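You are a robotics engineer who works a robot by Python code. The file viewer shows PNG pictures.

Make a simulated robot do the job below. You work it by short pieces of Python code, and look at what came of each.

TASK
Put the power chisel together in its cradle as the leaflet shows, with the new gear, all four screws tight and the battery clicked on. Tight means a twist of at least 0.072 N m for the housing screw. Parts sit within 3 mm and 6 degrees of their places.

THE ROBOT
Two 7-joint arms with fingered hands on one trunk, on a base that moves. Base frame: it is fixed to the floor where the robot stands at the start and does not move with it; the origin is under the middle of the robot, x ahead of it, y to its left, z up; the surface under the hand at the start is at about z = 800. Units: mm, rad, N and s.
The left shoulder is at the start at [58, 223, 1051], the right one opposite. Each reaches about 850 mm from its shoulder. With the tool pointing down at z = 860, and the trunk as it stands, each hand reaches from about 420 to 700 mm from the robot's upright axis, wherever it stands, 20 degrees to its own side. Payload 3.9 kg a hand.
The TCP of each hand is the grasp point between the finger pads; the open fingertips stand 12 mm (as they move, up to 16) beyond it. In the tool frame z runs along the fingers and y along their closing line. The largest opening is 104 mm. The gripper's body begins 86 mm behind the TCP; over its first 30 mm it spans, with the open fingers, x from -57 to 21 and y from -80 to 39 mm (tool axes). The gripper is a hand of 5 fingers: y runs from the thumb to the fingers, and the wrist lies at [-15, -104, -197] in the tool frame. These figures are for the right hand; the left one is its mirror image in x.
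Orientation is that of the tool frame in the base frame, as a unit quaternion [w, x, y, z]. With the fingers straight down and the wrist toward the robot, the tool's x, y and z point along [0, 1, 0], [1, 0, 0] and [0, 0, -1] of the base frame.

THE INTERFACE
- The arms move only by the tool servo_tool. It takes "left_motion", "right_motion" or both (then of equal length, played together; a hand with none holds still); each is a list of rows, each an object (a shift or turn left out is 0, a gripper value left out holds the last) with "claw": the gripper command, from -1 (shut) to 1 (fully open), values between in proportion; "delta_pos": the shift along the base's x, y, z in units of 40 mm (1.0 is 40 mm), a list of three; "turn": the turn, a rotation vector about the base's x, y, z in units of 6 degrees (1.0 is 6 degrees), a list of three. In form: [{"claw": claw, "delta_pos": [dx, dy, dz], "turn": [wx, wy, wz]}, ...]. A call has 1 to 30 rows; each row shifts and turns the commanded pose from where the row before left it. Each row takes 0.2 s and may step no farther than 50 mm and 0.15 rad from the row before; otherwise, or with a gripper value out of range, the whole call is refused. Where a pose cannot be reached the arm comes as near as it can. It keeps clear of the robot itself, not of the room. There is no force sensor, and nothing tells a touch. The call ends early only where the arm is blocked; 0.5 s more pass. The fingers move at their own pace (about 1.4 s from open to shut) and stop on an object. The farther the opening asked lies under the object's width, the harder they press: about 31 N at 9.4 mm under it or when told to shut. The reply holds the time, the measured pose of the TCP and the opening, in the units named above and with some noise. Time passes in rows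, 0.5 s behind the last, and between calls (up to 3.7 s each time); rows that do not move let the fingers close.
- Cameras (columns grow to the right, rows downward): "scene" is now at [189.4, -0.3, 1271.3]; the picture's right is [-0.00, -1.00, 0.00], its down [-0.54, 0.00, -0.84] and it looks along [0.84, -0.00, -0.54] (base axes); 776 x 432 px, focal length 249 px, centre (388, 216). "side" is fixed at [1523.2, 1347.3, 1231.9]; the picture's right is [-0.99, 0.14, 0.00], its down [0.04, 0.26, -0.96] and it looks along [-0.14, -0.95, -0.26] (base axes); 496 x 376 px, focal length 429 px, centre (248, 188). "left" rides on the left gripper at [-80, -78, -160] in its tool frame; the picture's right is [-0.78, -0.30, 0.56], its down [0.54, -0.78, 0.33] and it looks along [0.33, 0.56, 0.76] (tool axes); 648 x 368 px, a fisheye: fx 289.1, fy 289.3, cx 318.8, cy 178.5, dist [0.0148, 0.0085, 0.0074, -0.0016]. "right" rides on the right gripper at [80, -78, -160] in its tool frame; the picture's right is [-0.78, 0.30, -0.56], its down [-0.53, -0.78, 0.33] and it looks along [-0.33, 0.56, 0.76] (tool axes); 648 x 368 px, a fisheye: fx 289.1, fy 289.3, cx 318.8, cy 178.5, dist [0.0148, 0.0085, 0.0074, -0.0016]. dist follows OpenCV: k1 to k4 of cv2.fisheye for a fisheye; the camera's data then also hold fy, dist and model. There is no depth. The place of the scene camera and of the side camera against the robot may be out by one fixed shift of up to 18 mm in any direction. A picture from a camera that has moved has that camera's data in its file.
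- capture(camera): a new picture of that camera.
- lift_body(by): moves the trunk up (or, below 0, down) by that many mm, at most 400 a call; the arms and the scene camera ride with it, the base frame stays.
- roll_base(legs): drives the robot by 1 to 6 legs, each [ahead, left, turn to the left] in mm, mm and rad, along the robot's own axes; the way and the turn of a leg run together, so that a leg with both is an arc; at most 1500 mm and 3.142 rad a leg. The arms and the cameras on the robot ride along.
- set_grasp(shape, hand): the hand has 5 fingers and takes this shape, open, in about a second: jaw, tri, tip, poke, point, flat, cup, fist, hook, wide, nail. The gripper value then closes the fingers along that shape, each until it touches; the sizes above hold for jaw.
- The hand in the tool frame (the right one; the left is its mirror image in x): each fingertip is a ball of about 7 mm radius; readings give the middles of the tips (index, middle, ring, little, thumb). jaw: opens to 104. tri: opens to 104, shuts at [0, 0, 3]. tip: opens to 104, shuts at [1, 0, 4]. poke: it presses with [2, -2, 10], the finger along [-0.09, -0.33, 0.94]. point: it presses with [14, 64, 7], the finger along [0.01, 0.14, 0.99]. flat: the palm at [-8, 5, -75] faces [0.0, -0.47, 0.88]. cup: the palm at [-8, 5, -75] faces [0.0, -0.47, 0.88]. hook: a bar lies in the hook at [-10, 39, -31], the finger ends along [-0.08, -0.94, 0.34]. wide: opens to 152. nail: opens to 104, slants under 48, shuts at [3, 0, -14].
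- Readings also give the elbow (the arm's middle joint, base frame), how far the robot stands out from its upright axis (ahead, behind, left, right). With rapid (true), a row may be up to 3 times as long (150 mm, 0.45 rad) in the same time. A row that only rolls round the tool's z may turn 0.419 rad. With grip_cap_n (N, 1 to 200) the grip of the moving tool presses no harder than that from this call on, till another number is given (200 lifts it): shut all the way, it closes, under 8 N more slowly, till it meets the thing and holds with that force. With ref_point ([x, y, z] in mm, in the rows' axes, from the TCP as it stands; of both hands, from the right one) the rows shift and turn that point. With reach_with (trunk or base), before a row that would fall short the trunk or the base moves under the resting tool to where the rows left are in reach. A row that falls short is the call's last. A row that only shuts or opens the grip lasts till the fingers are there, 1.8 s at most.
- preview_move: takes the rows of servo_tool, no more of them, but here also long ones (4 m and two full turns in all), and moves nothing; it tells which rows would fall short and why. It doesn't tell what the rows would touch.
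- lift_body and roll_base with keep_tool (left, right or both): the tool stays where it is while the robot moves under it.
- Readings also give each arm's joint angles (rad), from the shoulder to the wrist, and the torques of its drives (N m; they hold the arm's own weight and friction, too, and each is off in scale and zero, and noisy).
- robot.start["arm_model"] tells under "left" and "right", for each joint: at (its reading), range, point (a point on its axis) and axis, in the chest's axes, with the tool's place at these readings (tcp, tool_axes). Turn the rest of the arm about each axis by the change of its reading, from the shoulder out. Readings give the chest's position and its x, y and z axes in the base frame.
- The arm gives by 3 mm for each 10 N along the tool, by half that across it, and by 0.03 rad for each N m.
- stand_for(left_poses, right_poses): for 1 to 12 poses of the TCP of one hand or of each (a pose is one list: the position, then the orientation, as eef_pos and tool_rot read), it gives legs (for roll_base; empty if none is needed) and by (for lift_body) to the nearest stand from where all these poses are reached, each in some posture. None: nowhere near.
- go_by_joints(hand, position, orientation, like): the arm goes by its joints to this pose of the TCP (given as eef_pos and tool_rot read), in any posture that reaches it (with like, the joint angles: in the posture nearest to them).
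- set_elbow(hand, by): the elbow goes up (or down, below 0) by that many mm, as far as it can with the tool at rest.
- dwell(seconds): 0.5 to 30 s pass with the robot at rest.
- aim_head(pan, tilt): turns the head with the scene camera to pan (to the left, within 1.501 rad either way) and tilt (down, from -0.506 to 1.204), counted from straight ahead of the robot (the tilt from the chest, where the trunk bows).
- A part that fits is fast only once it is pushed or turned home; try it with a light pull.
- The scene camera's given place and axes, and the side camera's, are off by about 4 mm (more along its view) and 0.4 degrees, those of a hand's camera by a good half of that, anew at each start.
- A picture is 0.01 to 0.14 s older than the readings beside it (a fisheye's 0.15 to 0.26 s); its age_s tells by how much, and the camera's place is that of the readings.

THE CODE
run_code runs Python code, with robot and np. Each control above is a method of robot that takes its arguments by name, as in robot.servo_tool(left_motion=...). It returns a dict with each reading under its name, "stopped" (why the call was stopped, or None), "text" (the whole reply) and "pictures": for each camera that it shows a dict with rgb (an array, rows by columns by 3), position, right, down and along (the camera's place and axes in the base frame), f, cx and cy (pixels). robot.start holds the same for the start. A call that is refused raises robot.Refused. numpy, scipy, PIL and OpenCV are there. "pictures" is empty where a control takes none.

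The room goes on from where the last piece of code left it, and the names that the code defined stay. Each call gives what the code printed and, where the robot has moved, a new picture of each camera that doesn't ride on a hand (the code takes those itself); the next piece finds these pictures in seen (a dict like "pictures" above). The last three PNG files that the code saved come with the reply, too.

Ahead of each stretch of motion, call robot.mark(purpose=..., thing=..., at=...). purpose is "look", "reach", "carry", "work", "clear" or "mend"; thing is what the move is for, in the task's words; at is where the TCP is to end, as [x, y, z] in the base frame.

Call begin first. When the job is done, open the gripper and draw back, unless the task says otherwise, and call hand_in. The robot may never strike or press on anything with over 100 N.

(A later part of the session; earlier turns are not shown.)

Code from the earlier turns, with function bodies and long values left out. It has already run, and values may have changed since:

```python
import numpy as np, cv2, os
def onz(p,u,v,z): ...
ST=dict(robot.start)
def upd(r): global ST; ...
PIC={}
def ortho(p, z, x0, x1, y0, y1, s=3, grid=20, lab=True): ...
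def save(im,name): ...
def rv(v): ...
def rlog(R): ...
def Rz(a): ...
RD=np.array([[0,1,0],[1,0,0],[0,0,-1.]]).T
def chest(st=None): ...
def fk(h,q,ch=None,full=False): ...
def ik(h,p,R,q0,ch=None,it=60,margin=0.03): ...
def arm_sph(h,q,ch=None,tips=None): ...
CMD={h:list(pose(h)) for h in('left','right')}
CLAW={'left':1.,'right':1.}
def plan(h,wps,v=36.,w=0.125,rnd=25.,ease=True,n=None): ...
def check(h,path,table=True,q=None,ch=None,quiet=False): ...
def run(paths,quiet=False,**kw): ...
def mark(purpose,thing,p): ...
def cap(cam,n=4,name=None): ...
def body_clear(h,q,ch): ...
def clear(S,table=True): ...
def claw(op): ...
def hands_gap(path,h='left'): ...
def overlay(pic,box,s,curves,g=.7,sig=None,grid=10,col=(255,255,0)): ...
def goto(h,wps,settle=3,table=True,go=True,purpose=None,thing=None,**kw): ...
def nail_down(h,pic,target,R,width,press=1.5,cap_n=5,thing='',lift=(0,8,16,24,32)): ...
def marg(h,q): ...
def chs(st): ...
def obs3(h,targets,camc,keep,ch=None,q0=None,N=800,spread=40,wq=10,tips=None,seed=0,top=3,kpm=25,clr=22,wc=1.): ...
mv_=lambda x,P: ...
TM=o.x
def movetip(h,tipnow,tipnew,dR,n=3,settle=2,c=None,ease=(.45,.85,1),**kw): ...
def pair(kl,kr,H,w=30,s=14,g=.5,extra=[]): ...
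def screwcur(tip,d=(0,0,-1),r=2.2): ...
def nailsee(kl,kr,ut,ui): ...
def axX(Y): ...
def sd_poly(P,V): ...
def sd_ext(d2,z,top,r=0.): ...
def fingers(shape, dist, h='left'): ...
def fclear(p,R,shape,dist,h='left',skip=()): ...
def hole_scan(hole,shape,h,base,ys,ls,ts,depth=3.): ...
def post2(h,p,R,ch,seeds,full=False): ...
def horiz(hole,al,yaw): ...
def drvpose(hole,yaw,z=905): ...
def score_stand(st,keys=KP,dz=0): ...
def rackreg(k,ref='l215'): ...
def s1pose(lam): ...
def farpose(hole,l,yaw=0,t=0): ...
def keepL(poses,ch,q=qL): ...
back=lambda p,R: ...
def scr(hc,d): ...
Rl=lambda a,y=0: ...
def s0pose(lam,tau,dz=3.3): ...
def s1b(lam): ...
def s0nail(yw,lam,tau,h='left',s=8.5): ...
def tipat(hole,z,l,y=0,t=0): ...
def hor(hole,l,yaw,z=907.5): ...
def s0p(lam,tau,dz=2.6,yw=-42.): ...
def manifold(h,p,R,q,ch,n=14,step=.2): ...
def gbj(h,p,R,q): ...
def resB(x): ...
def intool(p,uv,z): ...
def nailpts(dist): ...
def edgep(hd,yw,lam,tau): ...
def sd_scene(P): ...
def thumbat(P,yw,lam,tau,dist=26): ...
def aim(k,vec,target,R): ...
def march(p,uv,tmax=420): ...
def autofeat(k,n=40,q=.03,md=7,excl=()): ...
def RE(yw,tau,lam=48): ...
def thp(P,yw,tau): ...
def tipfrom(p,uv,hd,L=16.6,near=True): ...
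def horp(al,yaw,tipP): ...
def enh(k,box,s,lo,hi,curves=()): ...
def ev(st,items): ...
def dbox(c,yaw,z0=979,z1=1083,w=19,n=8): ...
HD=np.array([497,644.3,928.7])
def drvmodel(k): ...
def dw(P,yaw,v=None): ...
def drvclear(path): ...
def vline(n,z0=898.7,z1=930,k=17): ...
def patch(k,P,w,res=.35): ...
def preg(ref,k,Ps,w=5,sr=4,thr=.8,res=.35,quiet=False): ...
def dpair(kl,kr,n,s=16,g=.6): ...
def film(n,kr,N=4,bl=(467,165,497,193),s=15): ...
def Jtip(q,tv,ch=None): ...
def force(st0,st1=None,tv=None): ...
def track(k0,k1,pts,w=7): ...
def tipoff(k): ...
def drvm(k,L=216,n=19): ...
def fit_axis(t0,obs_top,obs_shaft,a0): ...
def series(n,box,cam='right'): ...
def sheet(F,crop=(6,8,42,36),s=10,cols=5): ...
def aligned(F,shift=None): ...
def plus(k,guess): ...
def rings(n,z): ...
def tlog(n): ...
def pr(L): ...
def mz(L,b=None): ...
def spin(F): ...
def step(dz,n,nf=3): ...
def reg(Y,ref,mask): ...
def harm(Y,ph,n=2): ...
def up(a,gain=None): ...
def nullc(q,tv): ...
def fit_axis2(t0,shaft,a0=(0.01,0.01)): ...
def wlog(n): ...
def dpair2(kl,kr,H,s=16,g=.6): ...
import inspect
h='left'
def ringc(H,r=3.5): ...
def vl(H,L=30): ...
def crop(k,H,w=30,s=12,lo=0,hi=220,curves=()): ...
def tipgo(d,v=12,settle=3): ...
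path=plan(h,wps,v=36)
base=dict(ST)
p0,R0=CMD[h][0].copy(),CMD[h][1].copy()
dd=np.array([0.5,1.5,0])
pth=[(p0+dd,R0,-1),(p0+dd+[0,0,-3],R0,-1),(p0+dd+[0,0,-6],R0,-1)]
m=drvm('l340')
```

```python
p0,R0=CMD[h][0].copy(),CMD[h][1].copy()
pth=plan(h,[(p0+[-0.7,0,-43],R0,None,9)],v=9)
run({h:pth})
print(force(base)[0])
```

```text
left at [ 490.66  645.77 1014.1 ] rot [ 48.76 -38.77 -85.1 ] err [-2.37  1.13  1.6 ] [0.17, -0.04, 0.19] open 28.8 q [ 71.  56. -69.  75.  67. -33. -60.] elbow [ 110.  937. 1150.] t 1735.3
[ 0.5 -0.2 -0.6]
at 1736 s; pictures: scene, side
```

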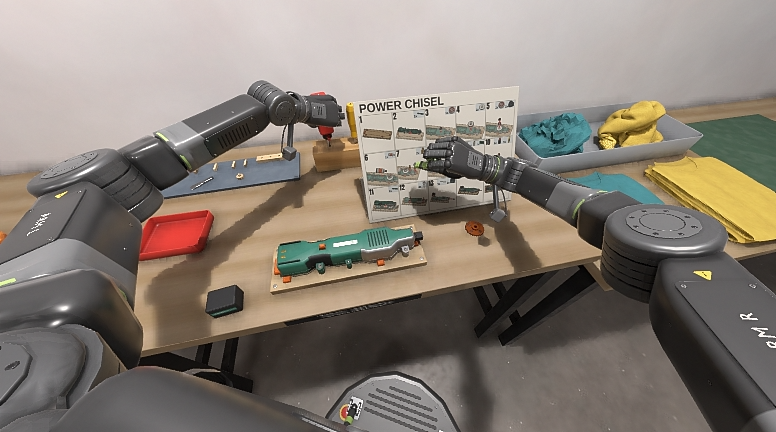

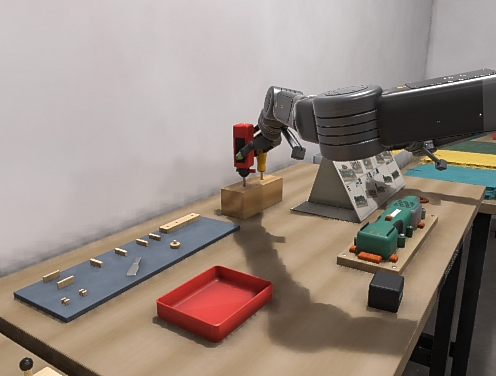

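```python
cap('scene',8,'s44'); cap('side',8,'d45')
BL0=np.array([[450.8,1077.2,875],[438,1068.1,875],[485.9,1021.5,875],[478.5,1016.8,875]])
BL=np.array([mv_(TM,b) for b in BL0]); print(BL)
save(np.hstack([crop('s44',BL.mean(0),w=25,s=14,lo=0,hi=230,curves=[BL]),crop('d45',BL.mean(0),w=25,s=14,lo=0,hi=230,curves=[BL])]),'a.png')
Bt=np.array([54,885,885.])
save(np.hstack([crop('s44',Bt,w=30,s=12,lo=0,hi=180),crop('d45',Bt,w=30,s=12,lo=0,hi=180)]),'b.png')
print([k for k in PIC.keys()][:40], len(PIC))
```

```text
[[ 449.85 1079.22  875.  ]
 [ 437.16 1069.96  875.  ]
 [ 485.64 1023.96  875.  ]
 [ 478.29 1019.17  875.  ]]
['s1', 'l1', 'r1', 's0', 'l0', 'r0', 'd1', 'r2', 's2', 's3', 'r3', 'r4', 'l4', 's4', 'r5', 'l5', 'r6', 'r7', 'r7b', 'r8', 'r9', 'r10', 'r11', 'd2', 'r12', 'r13', 'l6', 's5', 'r14', 's6', 'r15', 'l7', 'r16', 'l8', 's7', 'r17', 'r18', 'd3', 'r19', 'l9'] 654
at 1746 s; pictures: a.png, b.png
```

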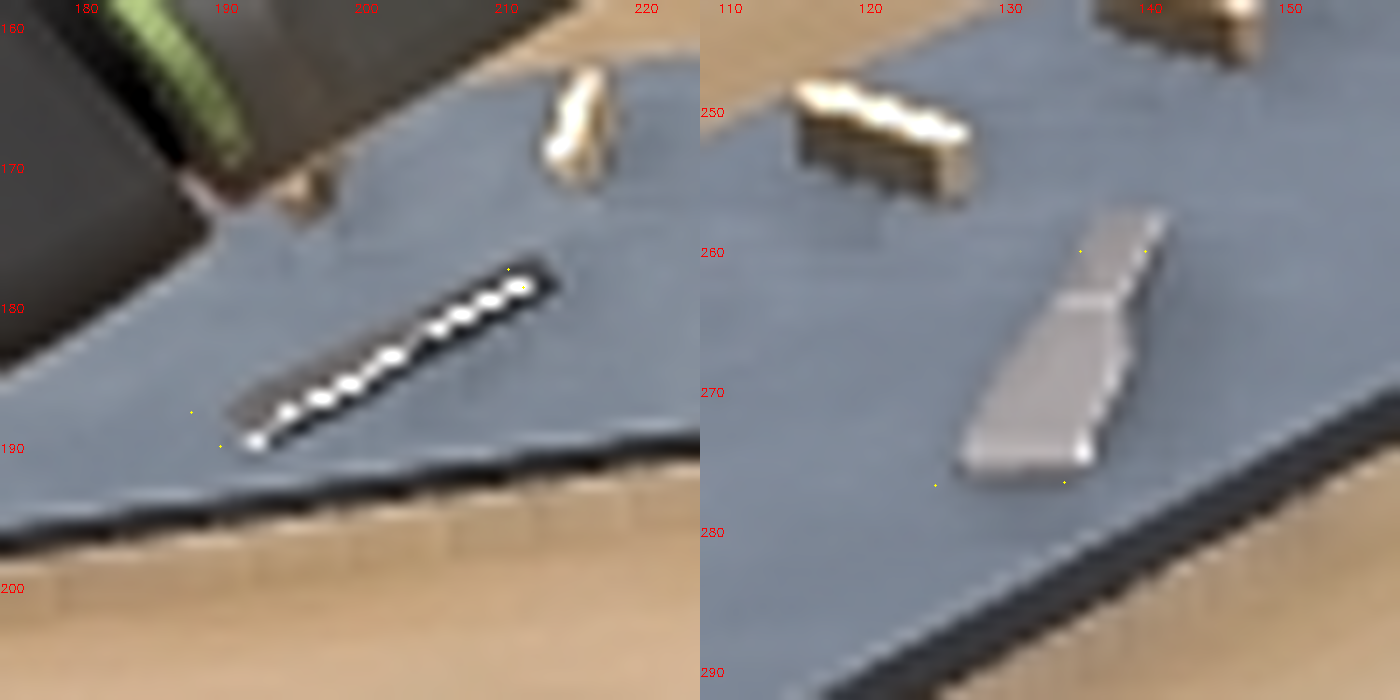

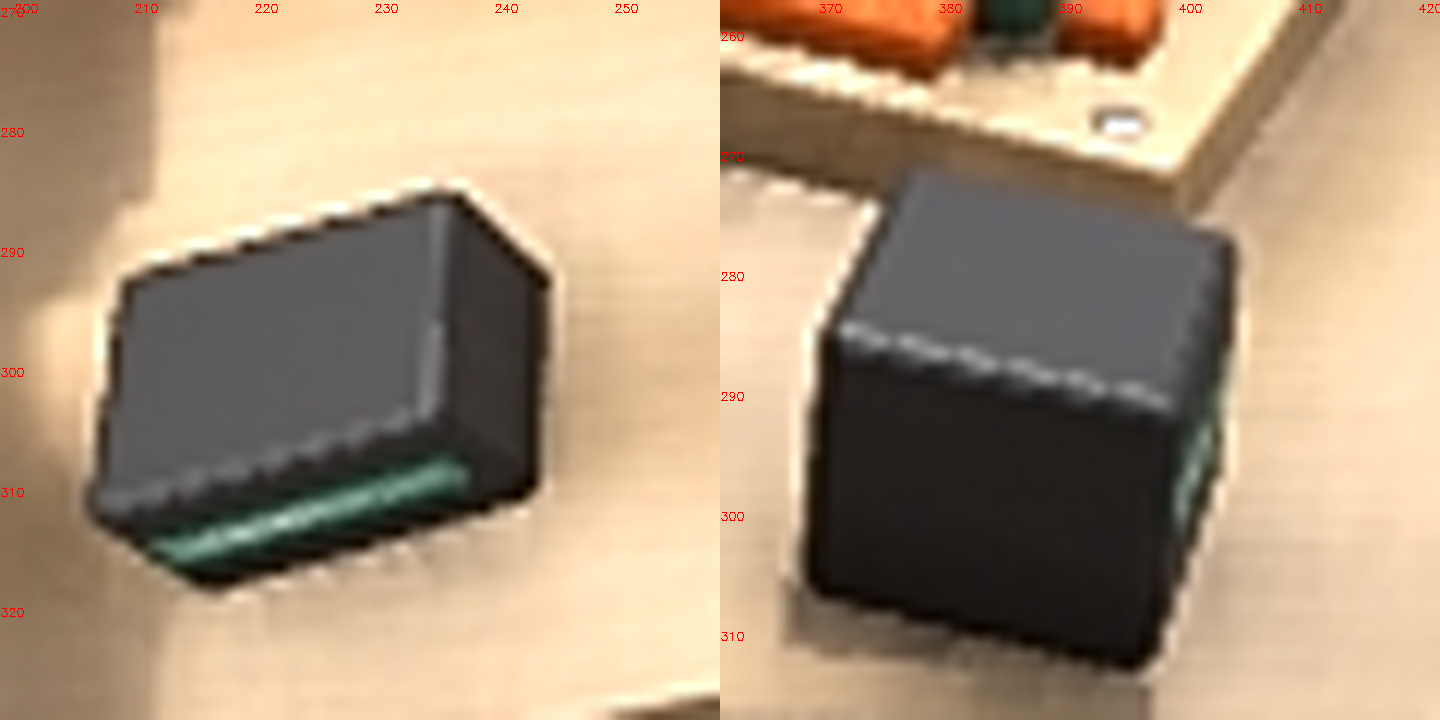

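```python
p0,R0=CMD[h][0].copy(),CMD[h][1].copy()
run({h:[(p0+[0,0,-2.5],R0,-1)]})
print(force(base)[0])
mark('clear','power screwdriver in its block',p0-R0[:,2]*75)
p0=CMD[h][0].copy()
run({h:[(p0,R0,claw(60))]},grip_cap_n=40)
cap('left',1,'l341')
save(cv2.resize(PIC['l341']['rgb'].astype(np.uint8),None,fx=2,fy=2),'a.png')
print(ST['left_fingertips'])
```

```text
left at [ 492.2   644.07 1010.9 ] rot [ 48.76 -38.77 -85.21] err [-0.83 -0.57  0.9 ] [0.22, -0.01, 0.1] open 28.4 q [ 71.  55. -69.  75.  67. -32. -61.] elbow [ 109.  938. 1151.] t 1748.4
[ 0.9 -0.8 -0.7]
left at [ 491.64  644.24 1011.2 ] rot [ 48.76 -38.77 -85.1 ] err [-1.39 -0.4   1.2 ] [0.17, -0.04, 0.19] open 60.5 q [ 71.  55. -69.  75.  67. -32. -61.] elbow [ 109.  938. 1151.] t 1750.4
[[-6.1, 36.9, 3.8], [11.1, 35.8, 4.5], [27.0, 38.8, -0.9], [41.7, 38.9, -12.2], [-0.2, -38.3, 3.1]]
at 1751 s; pictures: scene, side, a.png
```

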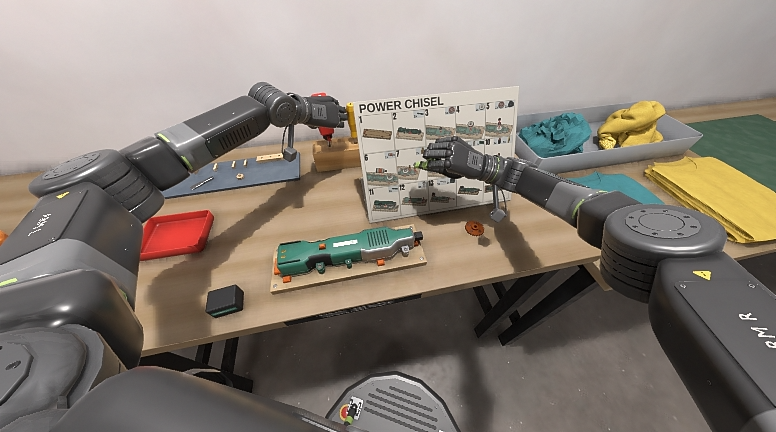

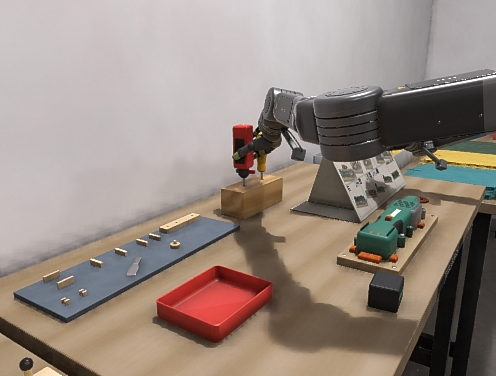

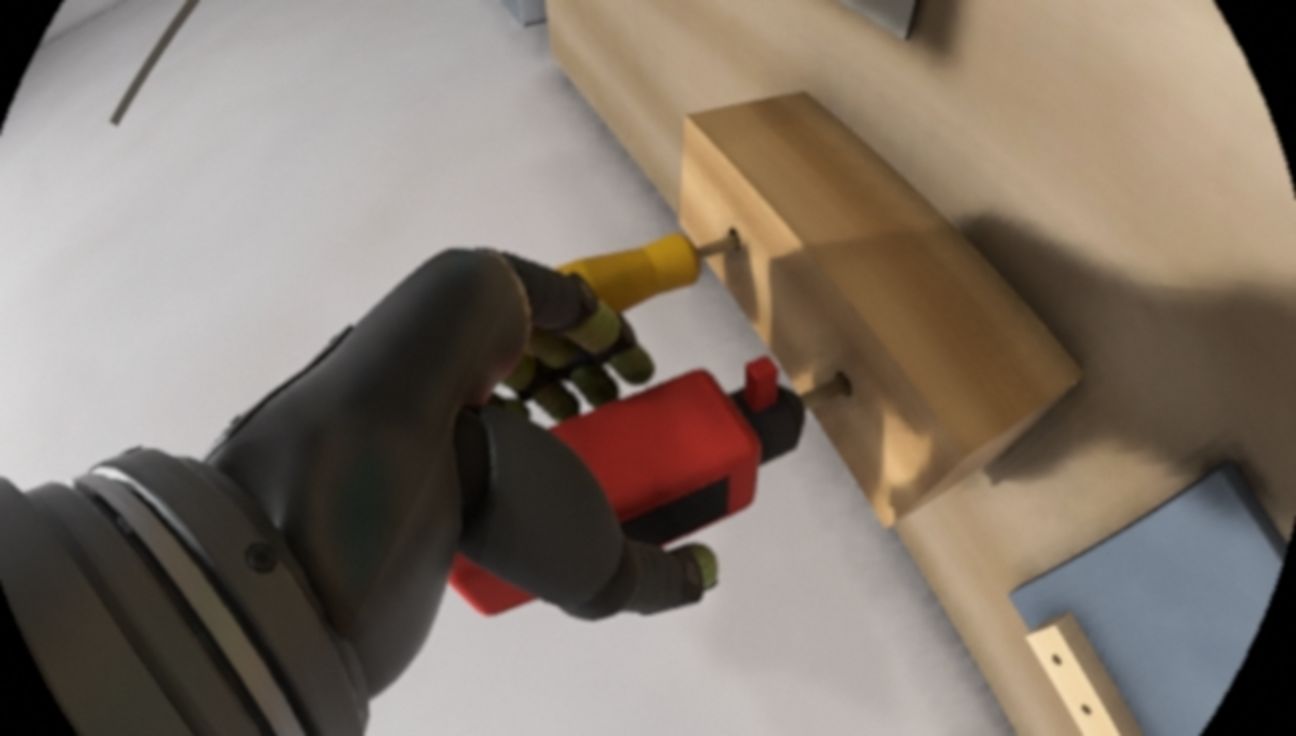

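```python
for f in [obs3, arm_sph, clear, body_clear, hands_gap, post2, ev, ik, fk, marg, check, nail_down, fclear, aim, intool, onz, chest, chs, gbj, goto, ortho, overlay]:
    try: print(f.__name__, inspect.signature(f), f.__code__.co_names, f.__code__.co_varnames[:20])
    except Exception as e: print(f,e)
for z in (872,875,878):
    print(z,[np.round(onz(PIC['d45'],u,v,z)[:2],1).tolist() for u,v in [(126.3,274.8),(135.8,274.8),(136.8,256.8),(141.5,257.2)]])
    print(z,[np.round(onz(PIC['s44'],u,v,z)[:2],1).tolist() for u,v in [(190,187.3),(192.3,189.8),(211.8,176.3),(213.8,178.3)]])
```

```text
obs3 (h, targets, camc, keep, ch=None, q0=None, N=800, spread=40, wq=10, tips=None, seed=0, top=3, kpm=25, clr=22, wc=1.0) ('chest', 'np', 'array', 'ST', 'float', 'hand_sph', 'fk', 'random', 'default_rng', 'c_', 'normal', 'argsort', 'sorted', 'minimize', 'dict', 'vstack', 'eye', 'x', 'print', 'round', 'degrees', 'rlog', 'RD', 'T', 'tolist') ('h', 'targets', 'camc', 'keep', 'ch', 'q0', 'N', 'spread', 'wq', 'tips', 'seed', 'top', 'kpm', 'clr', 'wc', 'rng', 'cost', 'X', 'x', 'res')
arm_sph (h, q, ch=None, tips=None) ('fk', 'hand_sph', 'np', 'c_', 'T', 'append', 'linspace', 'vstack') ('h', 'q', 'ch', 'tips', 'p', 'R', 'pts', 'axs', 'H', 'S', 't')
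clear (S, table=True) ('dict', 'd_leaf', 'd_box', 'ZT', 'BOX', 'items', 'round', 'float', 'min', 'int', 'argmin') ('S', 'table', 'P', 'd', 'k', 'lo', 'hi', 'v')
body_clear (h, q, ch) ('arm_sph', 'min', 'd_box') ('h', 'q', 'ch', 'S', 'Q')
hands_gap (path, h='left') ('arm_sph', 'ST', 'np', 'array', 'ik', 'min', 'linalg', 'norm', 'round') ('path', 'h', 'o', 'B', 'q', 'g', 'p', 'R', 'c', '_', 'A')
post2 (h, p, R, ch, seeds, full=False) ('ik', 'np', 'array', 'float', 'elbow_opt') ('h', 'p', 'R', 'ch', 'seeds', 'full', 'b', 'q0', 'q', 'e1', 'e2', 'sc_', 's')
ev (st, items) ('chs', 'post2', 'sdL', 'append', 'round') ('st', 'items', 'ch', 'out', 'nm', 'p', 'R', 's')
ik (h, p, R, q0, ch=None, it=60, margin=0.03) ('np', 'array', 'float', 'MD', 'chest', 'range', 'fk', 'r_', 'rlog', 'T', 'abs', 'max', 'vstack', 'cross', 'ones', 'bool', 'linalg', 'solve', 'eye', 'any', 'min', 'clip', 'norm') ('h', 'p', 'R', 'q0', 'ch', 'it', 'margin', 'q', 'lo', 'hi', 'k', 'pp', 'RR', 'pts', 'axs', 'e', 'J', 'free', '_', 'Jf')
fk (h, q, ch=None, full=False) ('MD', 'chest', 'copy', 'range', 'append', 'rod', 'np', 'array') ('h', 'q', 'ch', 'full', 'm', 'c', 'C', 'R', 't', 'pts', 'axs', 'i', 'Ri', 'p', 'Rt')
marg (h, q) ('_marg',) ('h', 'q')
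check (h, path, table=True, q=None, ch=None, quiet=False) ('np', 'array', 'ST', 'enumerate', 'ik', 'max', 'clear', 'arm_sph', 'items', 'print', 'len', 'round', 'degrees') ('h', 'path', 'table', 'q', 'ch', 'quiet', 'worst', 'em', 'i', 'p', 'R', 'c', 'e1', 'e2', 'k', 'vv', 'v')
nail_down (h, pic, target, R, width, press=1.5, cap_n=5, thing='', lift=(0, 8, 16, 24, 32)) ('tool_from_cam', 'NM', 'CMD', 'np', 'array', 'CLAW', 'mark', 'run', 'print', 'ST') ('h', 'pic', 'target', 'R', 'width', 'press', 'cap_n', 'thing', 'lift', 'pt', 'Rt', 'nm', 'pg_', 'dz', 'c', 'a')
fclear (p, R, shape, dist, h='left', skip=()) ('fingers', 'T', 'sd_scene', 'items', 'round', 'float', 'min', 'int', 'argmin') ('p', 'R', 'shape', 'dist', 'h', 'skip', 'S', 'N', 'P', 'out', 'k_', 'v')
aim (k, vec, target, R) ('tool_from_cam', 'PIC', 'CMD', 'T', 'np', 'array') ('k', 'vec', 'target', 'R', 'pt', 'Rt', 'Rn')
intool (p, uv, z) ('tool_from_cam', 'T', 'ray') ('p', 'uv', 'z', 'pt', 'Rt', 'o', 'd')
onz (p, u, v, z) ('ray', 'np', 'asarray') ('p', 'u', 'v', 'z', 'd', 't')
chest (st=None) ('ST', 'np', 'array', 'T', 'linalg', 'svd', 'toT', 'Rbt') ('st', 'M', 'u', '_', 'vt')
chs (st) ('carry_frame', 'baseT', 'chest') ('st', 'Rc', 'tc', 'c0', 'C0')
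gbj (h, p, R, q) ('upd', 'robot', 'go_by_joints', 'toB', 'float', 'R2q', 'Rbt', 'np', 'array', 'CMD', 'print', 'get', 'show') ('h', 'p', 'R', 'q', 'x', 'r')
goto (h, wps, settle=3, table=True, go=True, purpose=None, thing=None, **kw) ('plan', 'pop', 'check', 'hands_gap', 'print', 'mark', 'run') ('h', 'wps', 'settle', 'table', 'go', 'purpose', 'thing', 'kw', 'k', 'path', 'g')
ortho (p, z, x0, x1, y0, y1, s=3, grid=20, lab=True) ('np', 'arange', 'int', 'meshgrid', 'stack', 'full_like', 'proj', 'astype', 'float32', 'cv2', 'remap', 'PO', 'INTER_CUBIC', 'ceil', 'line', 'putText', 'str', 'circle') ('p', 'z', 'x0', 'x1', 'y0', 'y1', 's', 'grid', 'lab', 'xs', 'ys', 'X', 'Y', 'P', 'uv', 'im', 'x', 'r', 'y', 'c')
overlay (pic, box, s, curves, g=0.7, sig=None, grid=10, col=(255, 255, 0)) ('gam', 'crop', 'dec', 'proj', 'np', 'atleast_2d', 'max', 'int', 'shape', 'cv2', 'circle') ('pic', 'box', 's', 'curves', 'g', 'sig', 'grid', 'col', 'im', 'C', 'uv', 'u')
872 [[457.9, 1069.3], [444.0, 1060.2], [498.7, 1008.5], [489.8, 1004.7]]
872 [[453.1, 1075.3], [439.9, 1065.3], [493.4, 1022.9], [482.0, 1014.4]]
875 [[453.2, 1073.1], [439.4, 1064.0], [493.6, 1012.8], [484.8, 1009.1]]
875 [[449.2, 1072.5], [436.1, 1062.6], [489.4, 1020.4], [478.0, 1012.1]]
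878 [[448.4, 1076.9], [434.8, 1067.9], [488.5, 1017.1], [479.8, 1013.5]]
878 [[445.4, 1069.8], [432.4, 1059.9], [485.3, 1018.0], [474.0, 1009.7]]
at 1751 s; pictures: none, as the robot has not moved
```

```python
bt=np.array([443,1068,876.]); be=np.array([485,1015,876.]); bd=(be-bt)/np.linalg.norm(be-bt)
Rp=Rz(38.4)@RD
G=bt+bd*25
p0,R0=CMD[h][0].copy(),CMD[h][1].copy()
pb=p0-R0[:,2]*85
pathA=plan(h,[(p0-R0[:,2]*45,R0,None,20),(pb,R0,None,25)],v=25)
check(h,pathA)
sv=(CMD[h][0].copy(),CMD[h][1].copy())
pathB=plan(h,[(p0-R0[:,2]*45,R0,None,20),(pb,R0,None,25),(np.array([420,850,1030.]),Rz(38.4)@RD@rv(rlog((Rz(38.4)@RD).T@R0)*0.4),None,None),(G+[0,0,70],Rp,None,None),(G+[0,0,5],Rp,None,None)],v=36)
q=check(h,pathB)
print(q)
pathC=pathB+[]
def seq(wps,n=12):
    out=[];pp,RR=wps[0]
    for p_,R_ in wps[1:]:
        w=rlog(R_@RR.T)
        for t in np.linspace(0,1,n+1)[1:]: out.append((pp+(p_-pp)*t, rv(w*t)@RR,-1))
        pp,RR=p_,R_
    return out
W1=[(G+[0,0,5],Rp),(G+[0,0,80],Rp),(np.array([330,850,1000.]),Rz(-30)@RD),(np.array([180,620,1010.]),Rz(-110)@RD),(np.array([116,400,980.]),Rz(-180)@RD),(np.array([116,400,910.]),Rz(-180)@RD)]
qq=np.array(q)
for i,(p_,R_,c_) in enumerate(seq(W1,6)):
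    qq,e1,e2=ik(h,p_,R_,qq)
    if i%3==2: print(np.round(p_),np.round(np.degrees(qq)),round(e1,1),round(e2,3),clear(arm_sph(h,qq)))
```

```text
left 6 rows; ik err 0.0 q [ 72.  63. -68.  95.  57. -41. -44.] {'leaf': (25.0, 7, 5), 'tools': (-8.0, 4, 0)}
left 27 rows; ik err 0.0 q [ 52.  65. -50.  45.  47. -56.  54.] {'leaf': (32.0, 7, 4), 'tools': (-8.0, 4, 0), 'table': (9.0, 4, 26)}
[ 0.91  1.14 -0.88  0.79  0.83 -0.98  0.94]
[ 459. 1048.  918.] [ 55.  68. -50.  49.  47. -61.  53.] 0.0 0.0 {'leaf': (358.0, 25), 'wall': (139.0, 2), 'block': (272.0, 25), 'tools': (256.0, 25), 'bin': (953.0, 25), 'cradle': (251.0, 35), 'bat': (195.0, 33), 'red': (83.0, 16), 'works': (240.0, 35), 'btn': (304.0, 36), 'table': (46.0, 4)}
[ 459. 1048.  956.] [ 59.  69. -49.  51.  47. -66.  51.] 0.0 0.0 {'leaf': (356.0, 25), 'wall': (139.0, 2), 'block': (294.0, 25), 'tools': (258.0, 25), 'bin': (961.0, 25), 'cradle': (262.0, 35), 'bat': (206.0, 35), 'red': (98.0, 16), 'works': (250.0, 35), 'btn': (311.0, 36), 'table': (84.0, 4)}
[394. 949. 978.] [ 46.  85. -48.  84.  66. -56.  37.] 0.0 0.0 {'leaf': (278.0, 25), 'wall': (198.0, 2), 'block': (256.0, 0), 'tools': (248.0, 25), 'bin': (898.0, 25), 'cradle': (237.0, 16), 'bat': (253.0, 36), 'red': (74.0, 16), 'works': (260.0, 16), 'btn': (315.0, 25), 'table': (106.0, 4)}
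[ 330.  850. 1000.] [ 46.  90. -48.  98.  84. -51.   9.] 0.0 0.0 {'leaf': (247.0, 3), 'wall': (250.0, 14), 'block': (185.0, 0), 'tools': (191.0, 2), 'bin': (843.0, 2), 'cradle': (166.0, 16), 'bat': (226.0, 16), 'red': (125.0, 16), 'works': (176.0, 16), 'btn': (250.0, 16), 'table': (128.0, 4)}
[ 255.  735. 1005.] [ 49.  81. -45. 105.  98. -60. -23.] 0.0 0.0 {'leaf': (120.0, 2), 'wall': (330.0, 14), 'block': (185.0, 12), 'tools': (176.0, 14), 'bin': (720.0, 1), 'cradle': (121.0, 16), 'bat': (195.0, 16), 'red': (205.0, 16), 'works': (109.0, 16), 'btn': (146.0, 0), 'table': (133.0, 4)}
[ 180.  620. 1010.] [ 58.  59. -47. 103. 103. -80. -44.] 0.0 0.0 {'leaf': (73.0, 12), 'wall': (368.0, 24), 'block': (278.0, 12), 'tools': (240.0, 24), 'bin': (613.0, 13), 'cradle': (106.0, 4), 'bat': (169.0, 33), 'red': (205.0, 33), 'works': (70.0, 0), 'btn': (94.0, 16), 'table': (137.0, 4)}
[148. 510. 995.] [ 67.  34. -55.  85. 103. -95. -67.] 0.0 0.0 {'leaf': (78.0, 16), 'wall': (356.0, 24), 'block': (295.0, 16), 'tools': (218.0, 24), 'bin': (524.0, 12), 'cradle': (90.0, 4), 'bat': (152.0, 33), 'red': (206.0, 33), 'works': (53.0, 4), 'btn': (154.0, 16), 'table': (122.0, 4)}
[116. 400. 980.] [  76.    5.  -65.   53.  100. -109. -100.] 0.0 0.0 {'leaf': (81.0, 16), 'wall': (378.0, 24), 'block': (316.0, 27), 'tools': (259.0, 28), 'bin': (461.0, 22), 'cradle': (87.0, 0), 'bat': (235.0, 35), 'red': (339.0, 33), 'works': (70.0, 0), 'btn': (147.0, 33), 'table': (107.0, 4)}
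[116. 400. 945.] [  74.    5.  -66.   51.   99. -107. -103.] 0.0 0.0 {'leaf': (58.0, 24), 'wall': (378.0, 24), 'block': (295.0, 27), 'tools': (252.0, 27), 'bin': (445.0, 24), 'cradle': (58.0, 0), 'bat': (224.0, 35), 'red': (331.0, 33), 'works': (55.0, 0), 'btn': (132.0, 33), 'table': (73.0, 4)}
[116. 400. 910.] [  71.    4.  -68.   48.   97. -104. -107.] 0.0 0.0 {'leaf': (39.0, 24), 'wall': (378.0, 24), 'block': (275.0, 24), 'tools': (249.0, 27), 'bin': (428.0, 24), 'cradle': (38.0, 0), 'bat': (216.0, 35), 'red': (326.0, 33), 'works': (52.0, 1), 'btn': (118.0, 33), 'table': (38.0, 4)}
at 1751 s; pictures: none, as the robot has not moved
```

```python
keep=[]
qq=np.array(q)
for i,(p_,R_,c_) in enumerate(seq(W1+[(np.array([116,425,910.]),Rz(-180)@RD)],6)):
    qq,e1,e2=ik(h,p_,R_,qq)
    if i>=16 and i%2==1: keep.append(arm_sph(h,qq))
keep=np.vstack(keep); print(keep.shape)
SK=np.array([116.3,449.8,903.5])
tg=np.array([SK,SK+[0,-60,0],SK+[0,20,15]])
qr=np.array(ST['right_joint angles']); print(np.degrees(qr).round(), CMD['right'][0])
for cc in ([20,370,935],[40,330,945]):
    r_=obs3('right',tg,np.array(cc,float),keep,q0=qr,N=800,spread=40,wq=10)
```

```text
(400, 4)
[  78.    4. -113.   32. -149.  -81. -149.] [ 229.41  436.27 1025.5 ]
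79 p [184. 353. 914.] cam [ -2. 330. 962.] rot [ 28. -49.  18.] q [  66.   33. -102.   77. -118.  -31. -154.] uv [[126.0, 201.0], [208.0, 246.0], [111.0, 165.0]] d [179. 145. 189.] occ [52. 52. 52.] keep 27 clr 22.0 body 238
114 p [200. 325. 936.] cam [  7. 350. 943.] rot [ 11. -61.  13.] q [  39.   30.  -60.   81. -141.  -17. -169.] uv [[57.0, 164.0], [151.0, 237.0], [49.0, 116.0]] d [153. 122. 163.] occ [52. 52. 52.] keep 25 clr 22.0 body 187
119 p [191. 323. 932.] cam [  4. 373. 946.] rot [ 11. -61.   4.] q [  25.   22.  -41.   87. -150.   -8. -170.] uv [[56.0, 191.0], [171.0, 257.0], [38.0, 140.0]] d [143. 121. 151.] occ [52. 52. 52.] keep 27 clr 23.0 body 135
64 p [204. 356. 937.] cam [ 17. 324. 977.] rot [ 34. -52.  17.] q [  68.   29. -103.   72. -119.  -36. -145.] uv [[100.0, 260.0], [184.0, 307.0], [82.0, 223.0]] d [176. 140. 186.] occ [52. 52. 52.] keep 26 clr 22.0 body 233
77 p [204. 337. 938.] cam [ 21. 272. 926.] rot [ 11. -63.  46.] q [  73.   25. -111.   56. -139.  -56. -154.] uv [[129.0, 104.0], [158.0, 154.0], [138.0, 78.0]] d [203. 153. 220.] occ [52. 52. 52.] keep 25 clr 22.0 body 230
122 p [203. 316. 937.] cam [ 11. 342. 946.] rot [  9. -60.  15.] q [  41.   31.  -62.   81. -141.  -16. -169.] uv [[45.0, 147.0], [130.0, 223.0], [40.0, 100.0]] d [156. 123. 168.] occ [52. 52. 52.] keep 30 clr 22.0 body 195
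at 1751 s; pictures: none, as the robot has not moved
```

```python
keep2=np.vstack([keep,[[134,294,870,30]]])
for cc,sd in (([10,330,950],1),([-10,360,940],2),([30,290,950],3)):
    r_=obs3('right',tg,np.array(cc,float),keep2,q0=qr,N=800,spread=40,wq=8,kpm=45,clr=38,seed=sd,top=2)
```

```text
76 p [196. 311. 974.] cam [  3. 299. 994.] rot [ 29. -59.  15.] q [  67.   36.  -99.   77. -115.  -37. -154.] uv [[50.0, 276.0], [118.0, 322.0], [35.0, 241.0]] d [209. 171. 218.] occ [52. 52. 52.] keep 46 clr 38.0 body 246
93 p [196. 303. 977.] cam [ 13. 249. 940.] rot [ 14. -71.  41.] q [  71.   28. -107.   56. -135.  -62. -154.] uv [[70.0, 139.0], [94.0, 185.0], [78.0, 114.0]] d [229. 178. 245.] occ [52. 52. 52.] keep 45 clr 38.0 body 235
94 p [191. 314. 966.] cam [ -2. 296. 976.] rot [ 27. -61.  19.] q [  67.   35. -101.   74. -119.  -42. -154.] uv [[59.0, 241.0], [121.0, 289.0], [48.0, 207.0]] d [207. 168. 218.] occ [52. 52. 52.] keep 45 clr 38.0 body 244
145 p [137. 299. 994.] cam [-52. 324. 956.] rot [ 20. -78.  10.] q [  36.   39.  -62.   88. -131.  -39. -169.] uv [[53.0, 273.0], [128.0, 315.0], [40.0, 239.0]] d [217. 188. 226.] occ [52. 52. 52.] keep 45 clr 38.0 body 211
41 p [204. 303. 985.] cam [ 15. 270. 956.] rot [ 19. -70.  31.] q [  69.   30. -103.   62. -129.  -55. -154.] uv [[29.0, 183.0], [66.0, 238.0], [32.0, 151.0]] d [213. 166. 227.] occ [52. 52. 52.] keep 45 clr 38.0 body 237
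137 p [ 166.  278. 1017.] cam [ -1. 253. 921.] rot [-10. -87.  39.] q [  48.   36.  -65.   70. -162.  -53. -170.] uv [[49.0, 72.0], [61.0, 129.0], [66.0, 51.0]] d [230. 181. 247.] occ [52. 52. 52.] keep 51 clr 38.0 body 222
at 1751 s; pictures: none, as the robot has not moved
```

```python
Ro=rv(np.radians([15,-70.5,38]))@RD; Po=np.array([197,303,978.])
pr=plan('right',[(Po,Ro,None,None)],v=14)
check('right',pr)
pathA=plan(h,[(p0-R0[:,2]*45,R0,None,22),(p0-R0[:,2]*70+[0,35,8],R0,None,25)],v=25)
check(h,pathA)
for pp_,RR_,c_ in pathA: print(np.round(pp_))
print(np.round(p0),R0[:,2])
```

```text
right 12 rows; ik err 0.0 q [  71.   29. -107.   59. -133.  -60. -154.] {'leaf': (31.0, 16, 2), 'table': (38.0, 24, 11)}
left 6 rows; ik err 0.0 q [ 71.  67. -68.  92.  64. -38. -51.] {'leaf': (53.0, 20, 2), 'tools': (-8.0, 4, 0)}
[ 488.  644. 1014.]
[ 474.  643. 1023.]
[ 459.  645. 1034.]
[ 447.  656. 1045.]
[ 439.  670. 1054.]
[ 435.  675. 1057.]
[ 493.  645. 1010.] [ 0.83  0.07 -0.56]
at 1751 s; pictures: none, as the robot has not moved
```

```python
Rm=rv(rlog(R0@Rp.T)*0.45)@Rp
pathB=plan(h,[(p0-R0[:,2]*58,R0,None,22),(p0-R0[:,2]*75+[0,60,10],R0,None,30),(np.array([425,880,1020.]),Rm,None,None),(G+[0,0,75],Rp,None,None)],v=36,rnd=18)
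check(h,pathB); print(len(pathB),[np.round(x[0]).tolist() for x in pathB[:7]])
pr=plan('right',[(Po,Ro,None,None)],v=10)
mark('reach','chisel blade',G+[0,0,5])
run({h:pathB+[pathB[-1]],'right':pr})
upd(robot.set_grasp(shape='nail',hand='left')); CLAW[h]=1.0
cap('left',3,'l342')
save(cv2.resize(PIC['l342']['rgb'].astype(np.uint8),None,fx=2,fy=2),'a.png')
```

```text
left 26 rows; ik err 0.0 q [ 61.  70. -54.  51.  49. -64.  52.] {'leaf': (49.0, 20, 2), 'tools': (-8.0, 4, 0)}
26 [[487.0, 644.0, 1014.0], [471.0, 643.0, 1025.0], [454.0, 643.0, 1037.0], [442.0, 657.0, 1047.0], [435.0, 683.0, 1056.0], [431.0, 705.0, 1059.0], [430.0, 723.0, 1057.0]]
left at [ 456.99 1048.92  950.5 ] rot [ 0.05  0.11 38.37] err [-1.54  0.52 -0.5 ] [0.01, 0.11, -0.03] open 60.9 q [ 61.  71. -56.  52.  51. -64.  53.] elbow [  64. 1016. 1160.] t 1758.1
right at [196.04 301.81 979.5 ] rot [ 15.08 -70.65  38.25] err [-0.96 -1.19  1.5 ] [-0.02, -0.17, 0.23] open 0.3 q [  71.   30. -106.   60. -134.  -59. -154.] elbow [-227.  152. 1105.] t 1758.1
at 1761 s; pictures: scene, side, a.png
```

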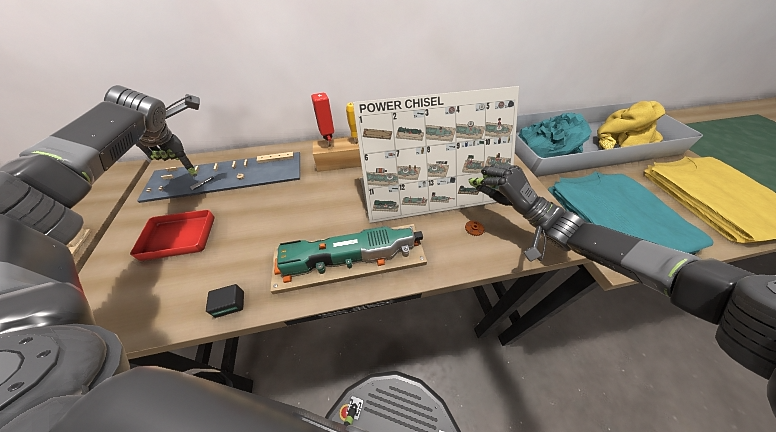

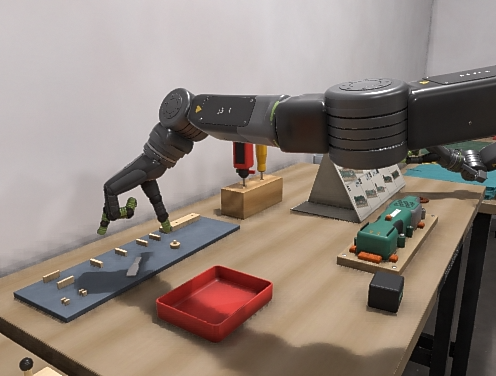

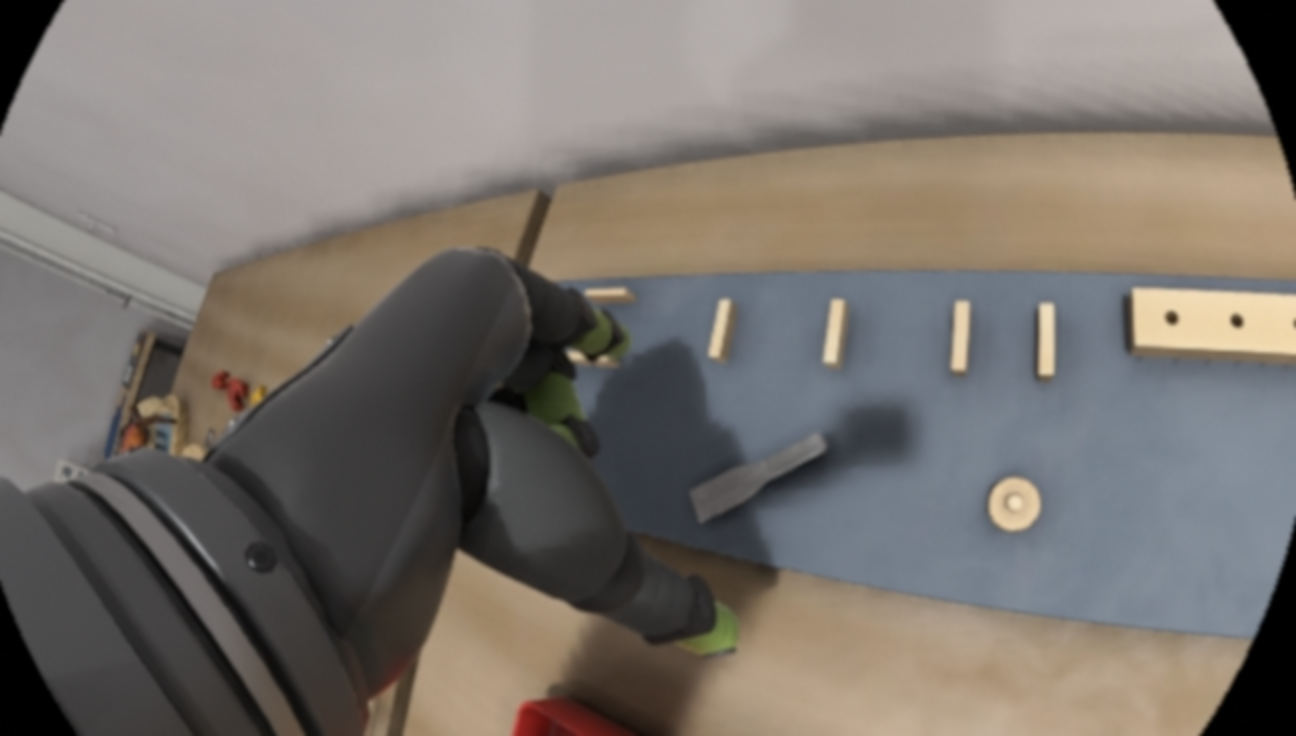

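```python
save(enh('l342',(335,205,425,275),14,30,160),'a.png')
cap('right',6,'r338')
save(np.hstack([crop('r338',SK,w=30,s=12,lo=0,hi=150,curves=[np.array([SK])]),cv2.resize(PIC['r338']['rgb'].astype(np.uint8),(1268,720))]),'b.png')
cap('scene',8,'s45')
save(enh('s45',(365,165,495,220),11,0,255),'c.png')
```

```text
at 1771 s; pictures: a.png, b.png, c.png
```

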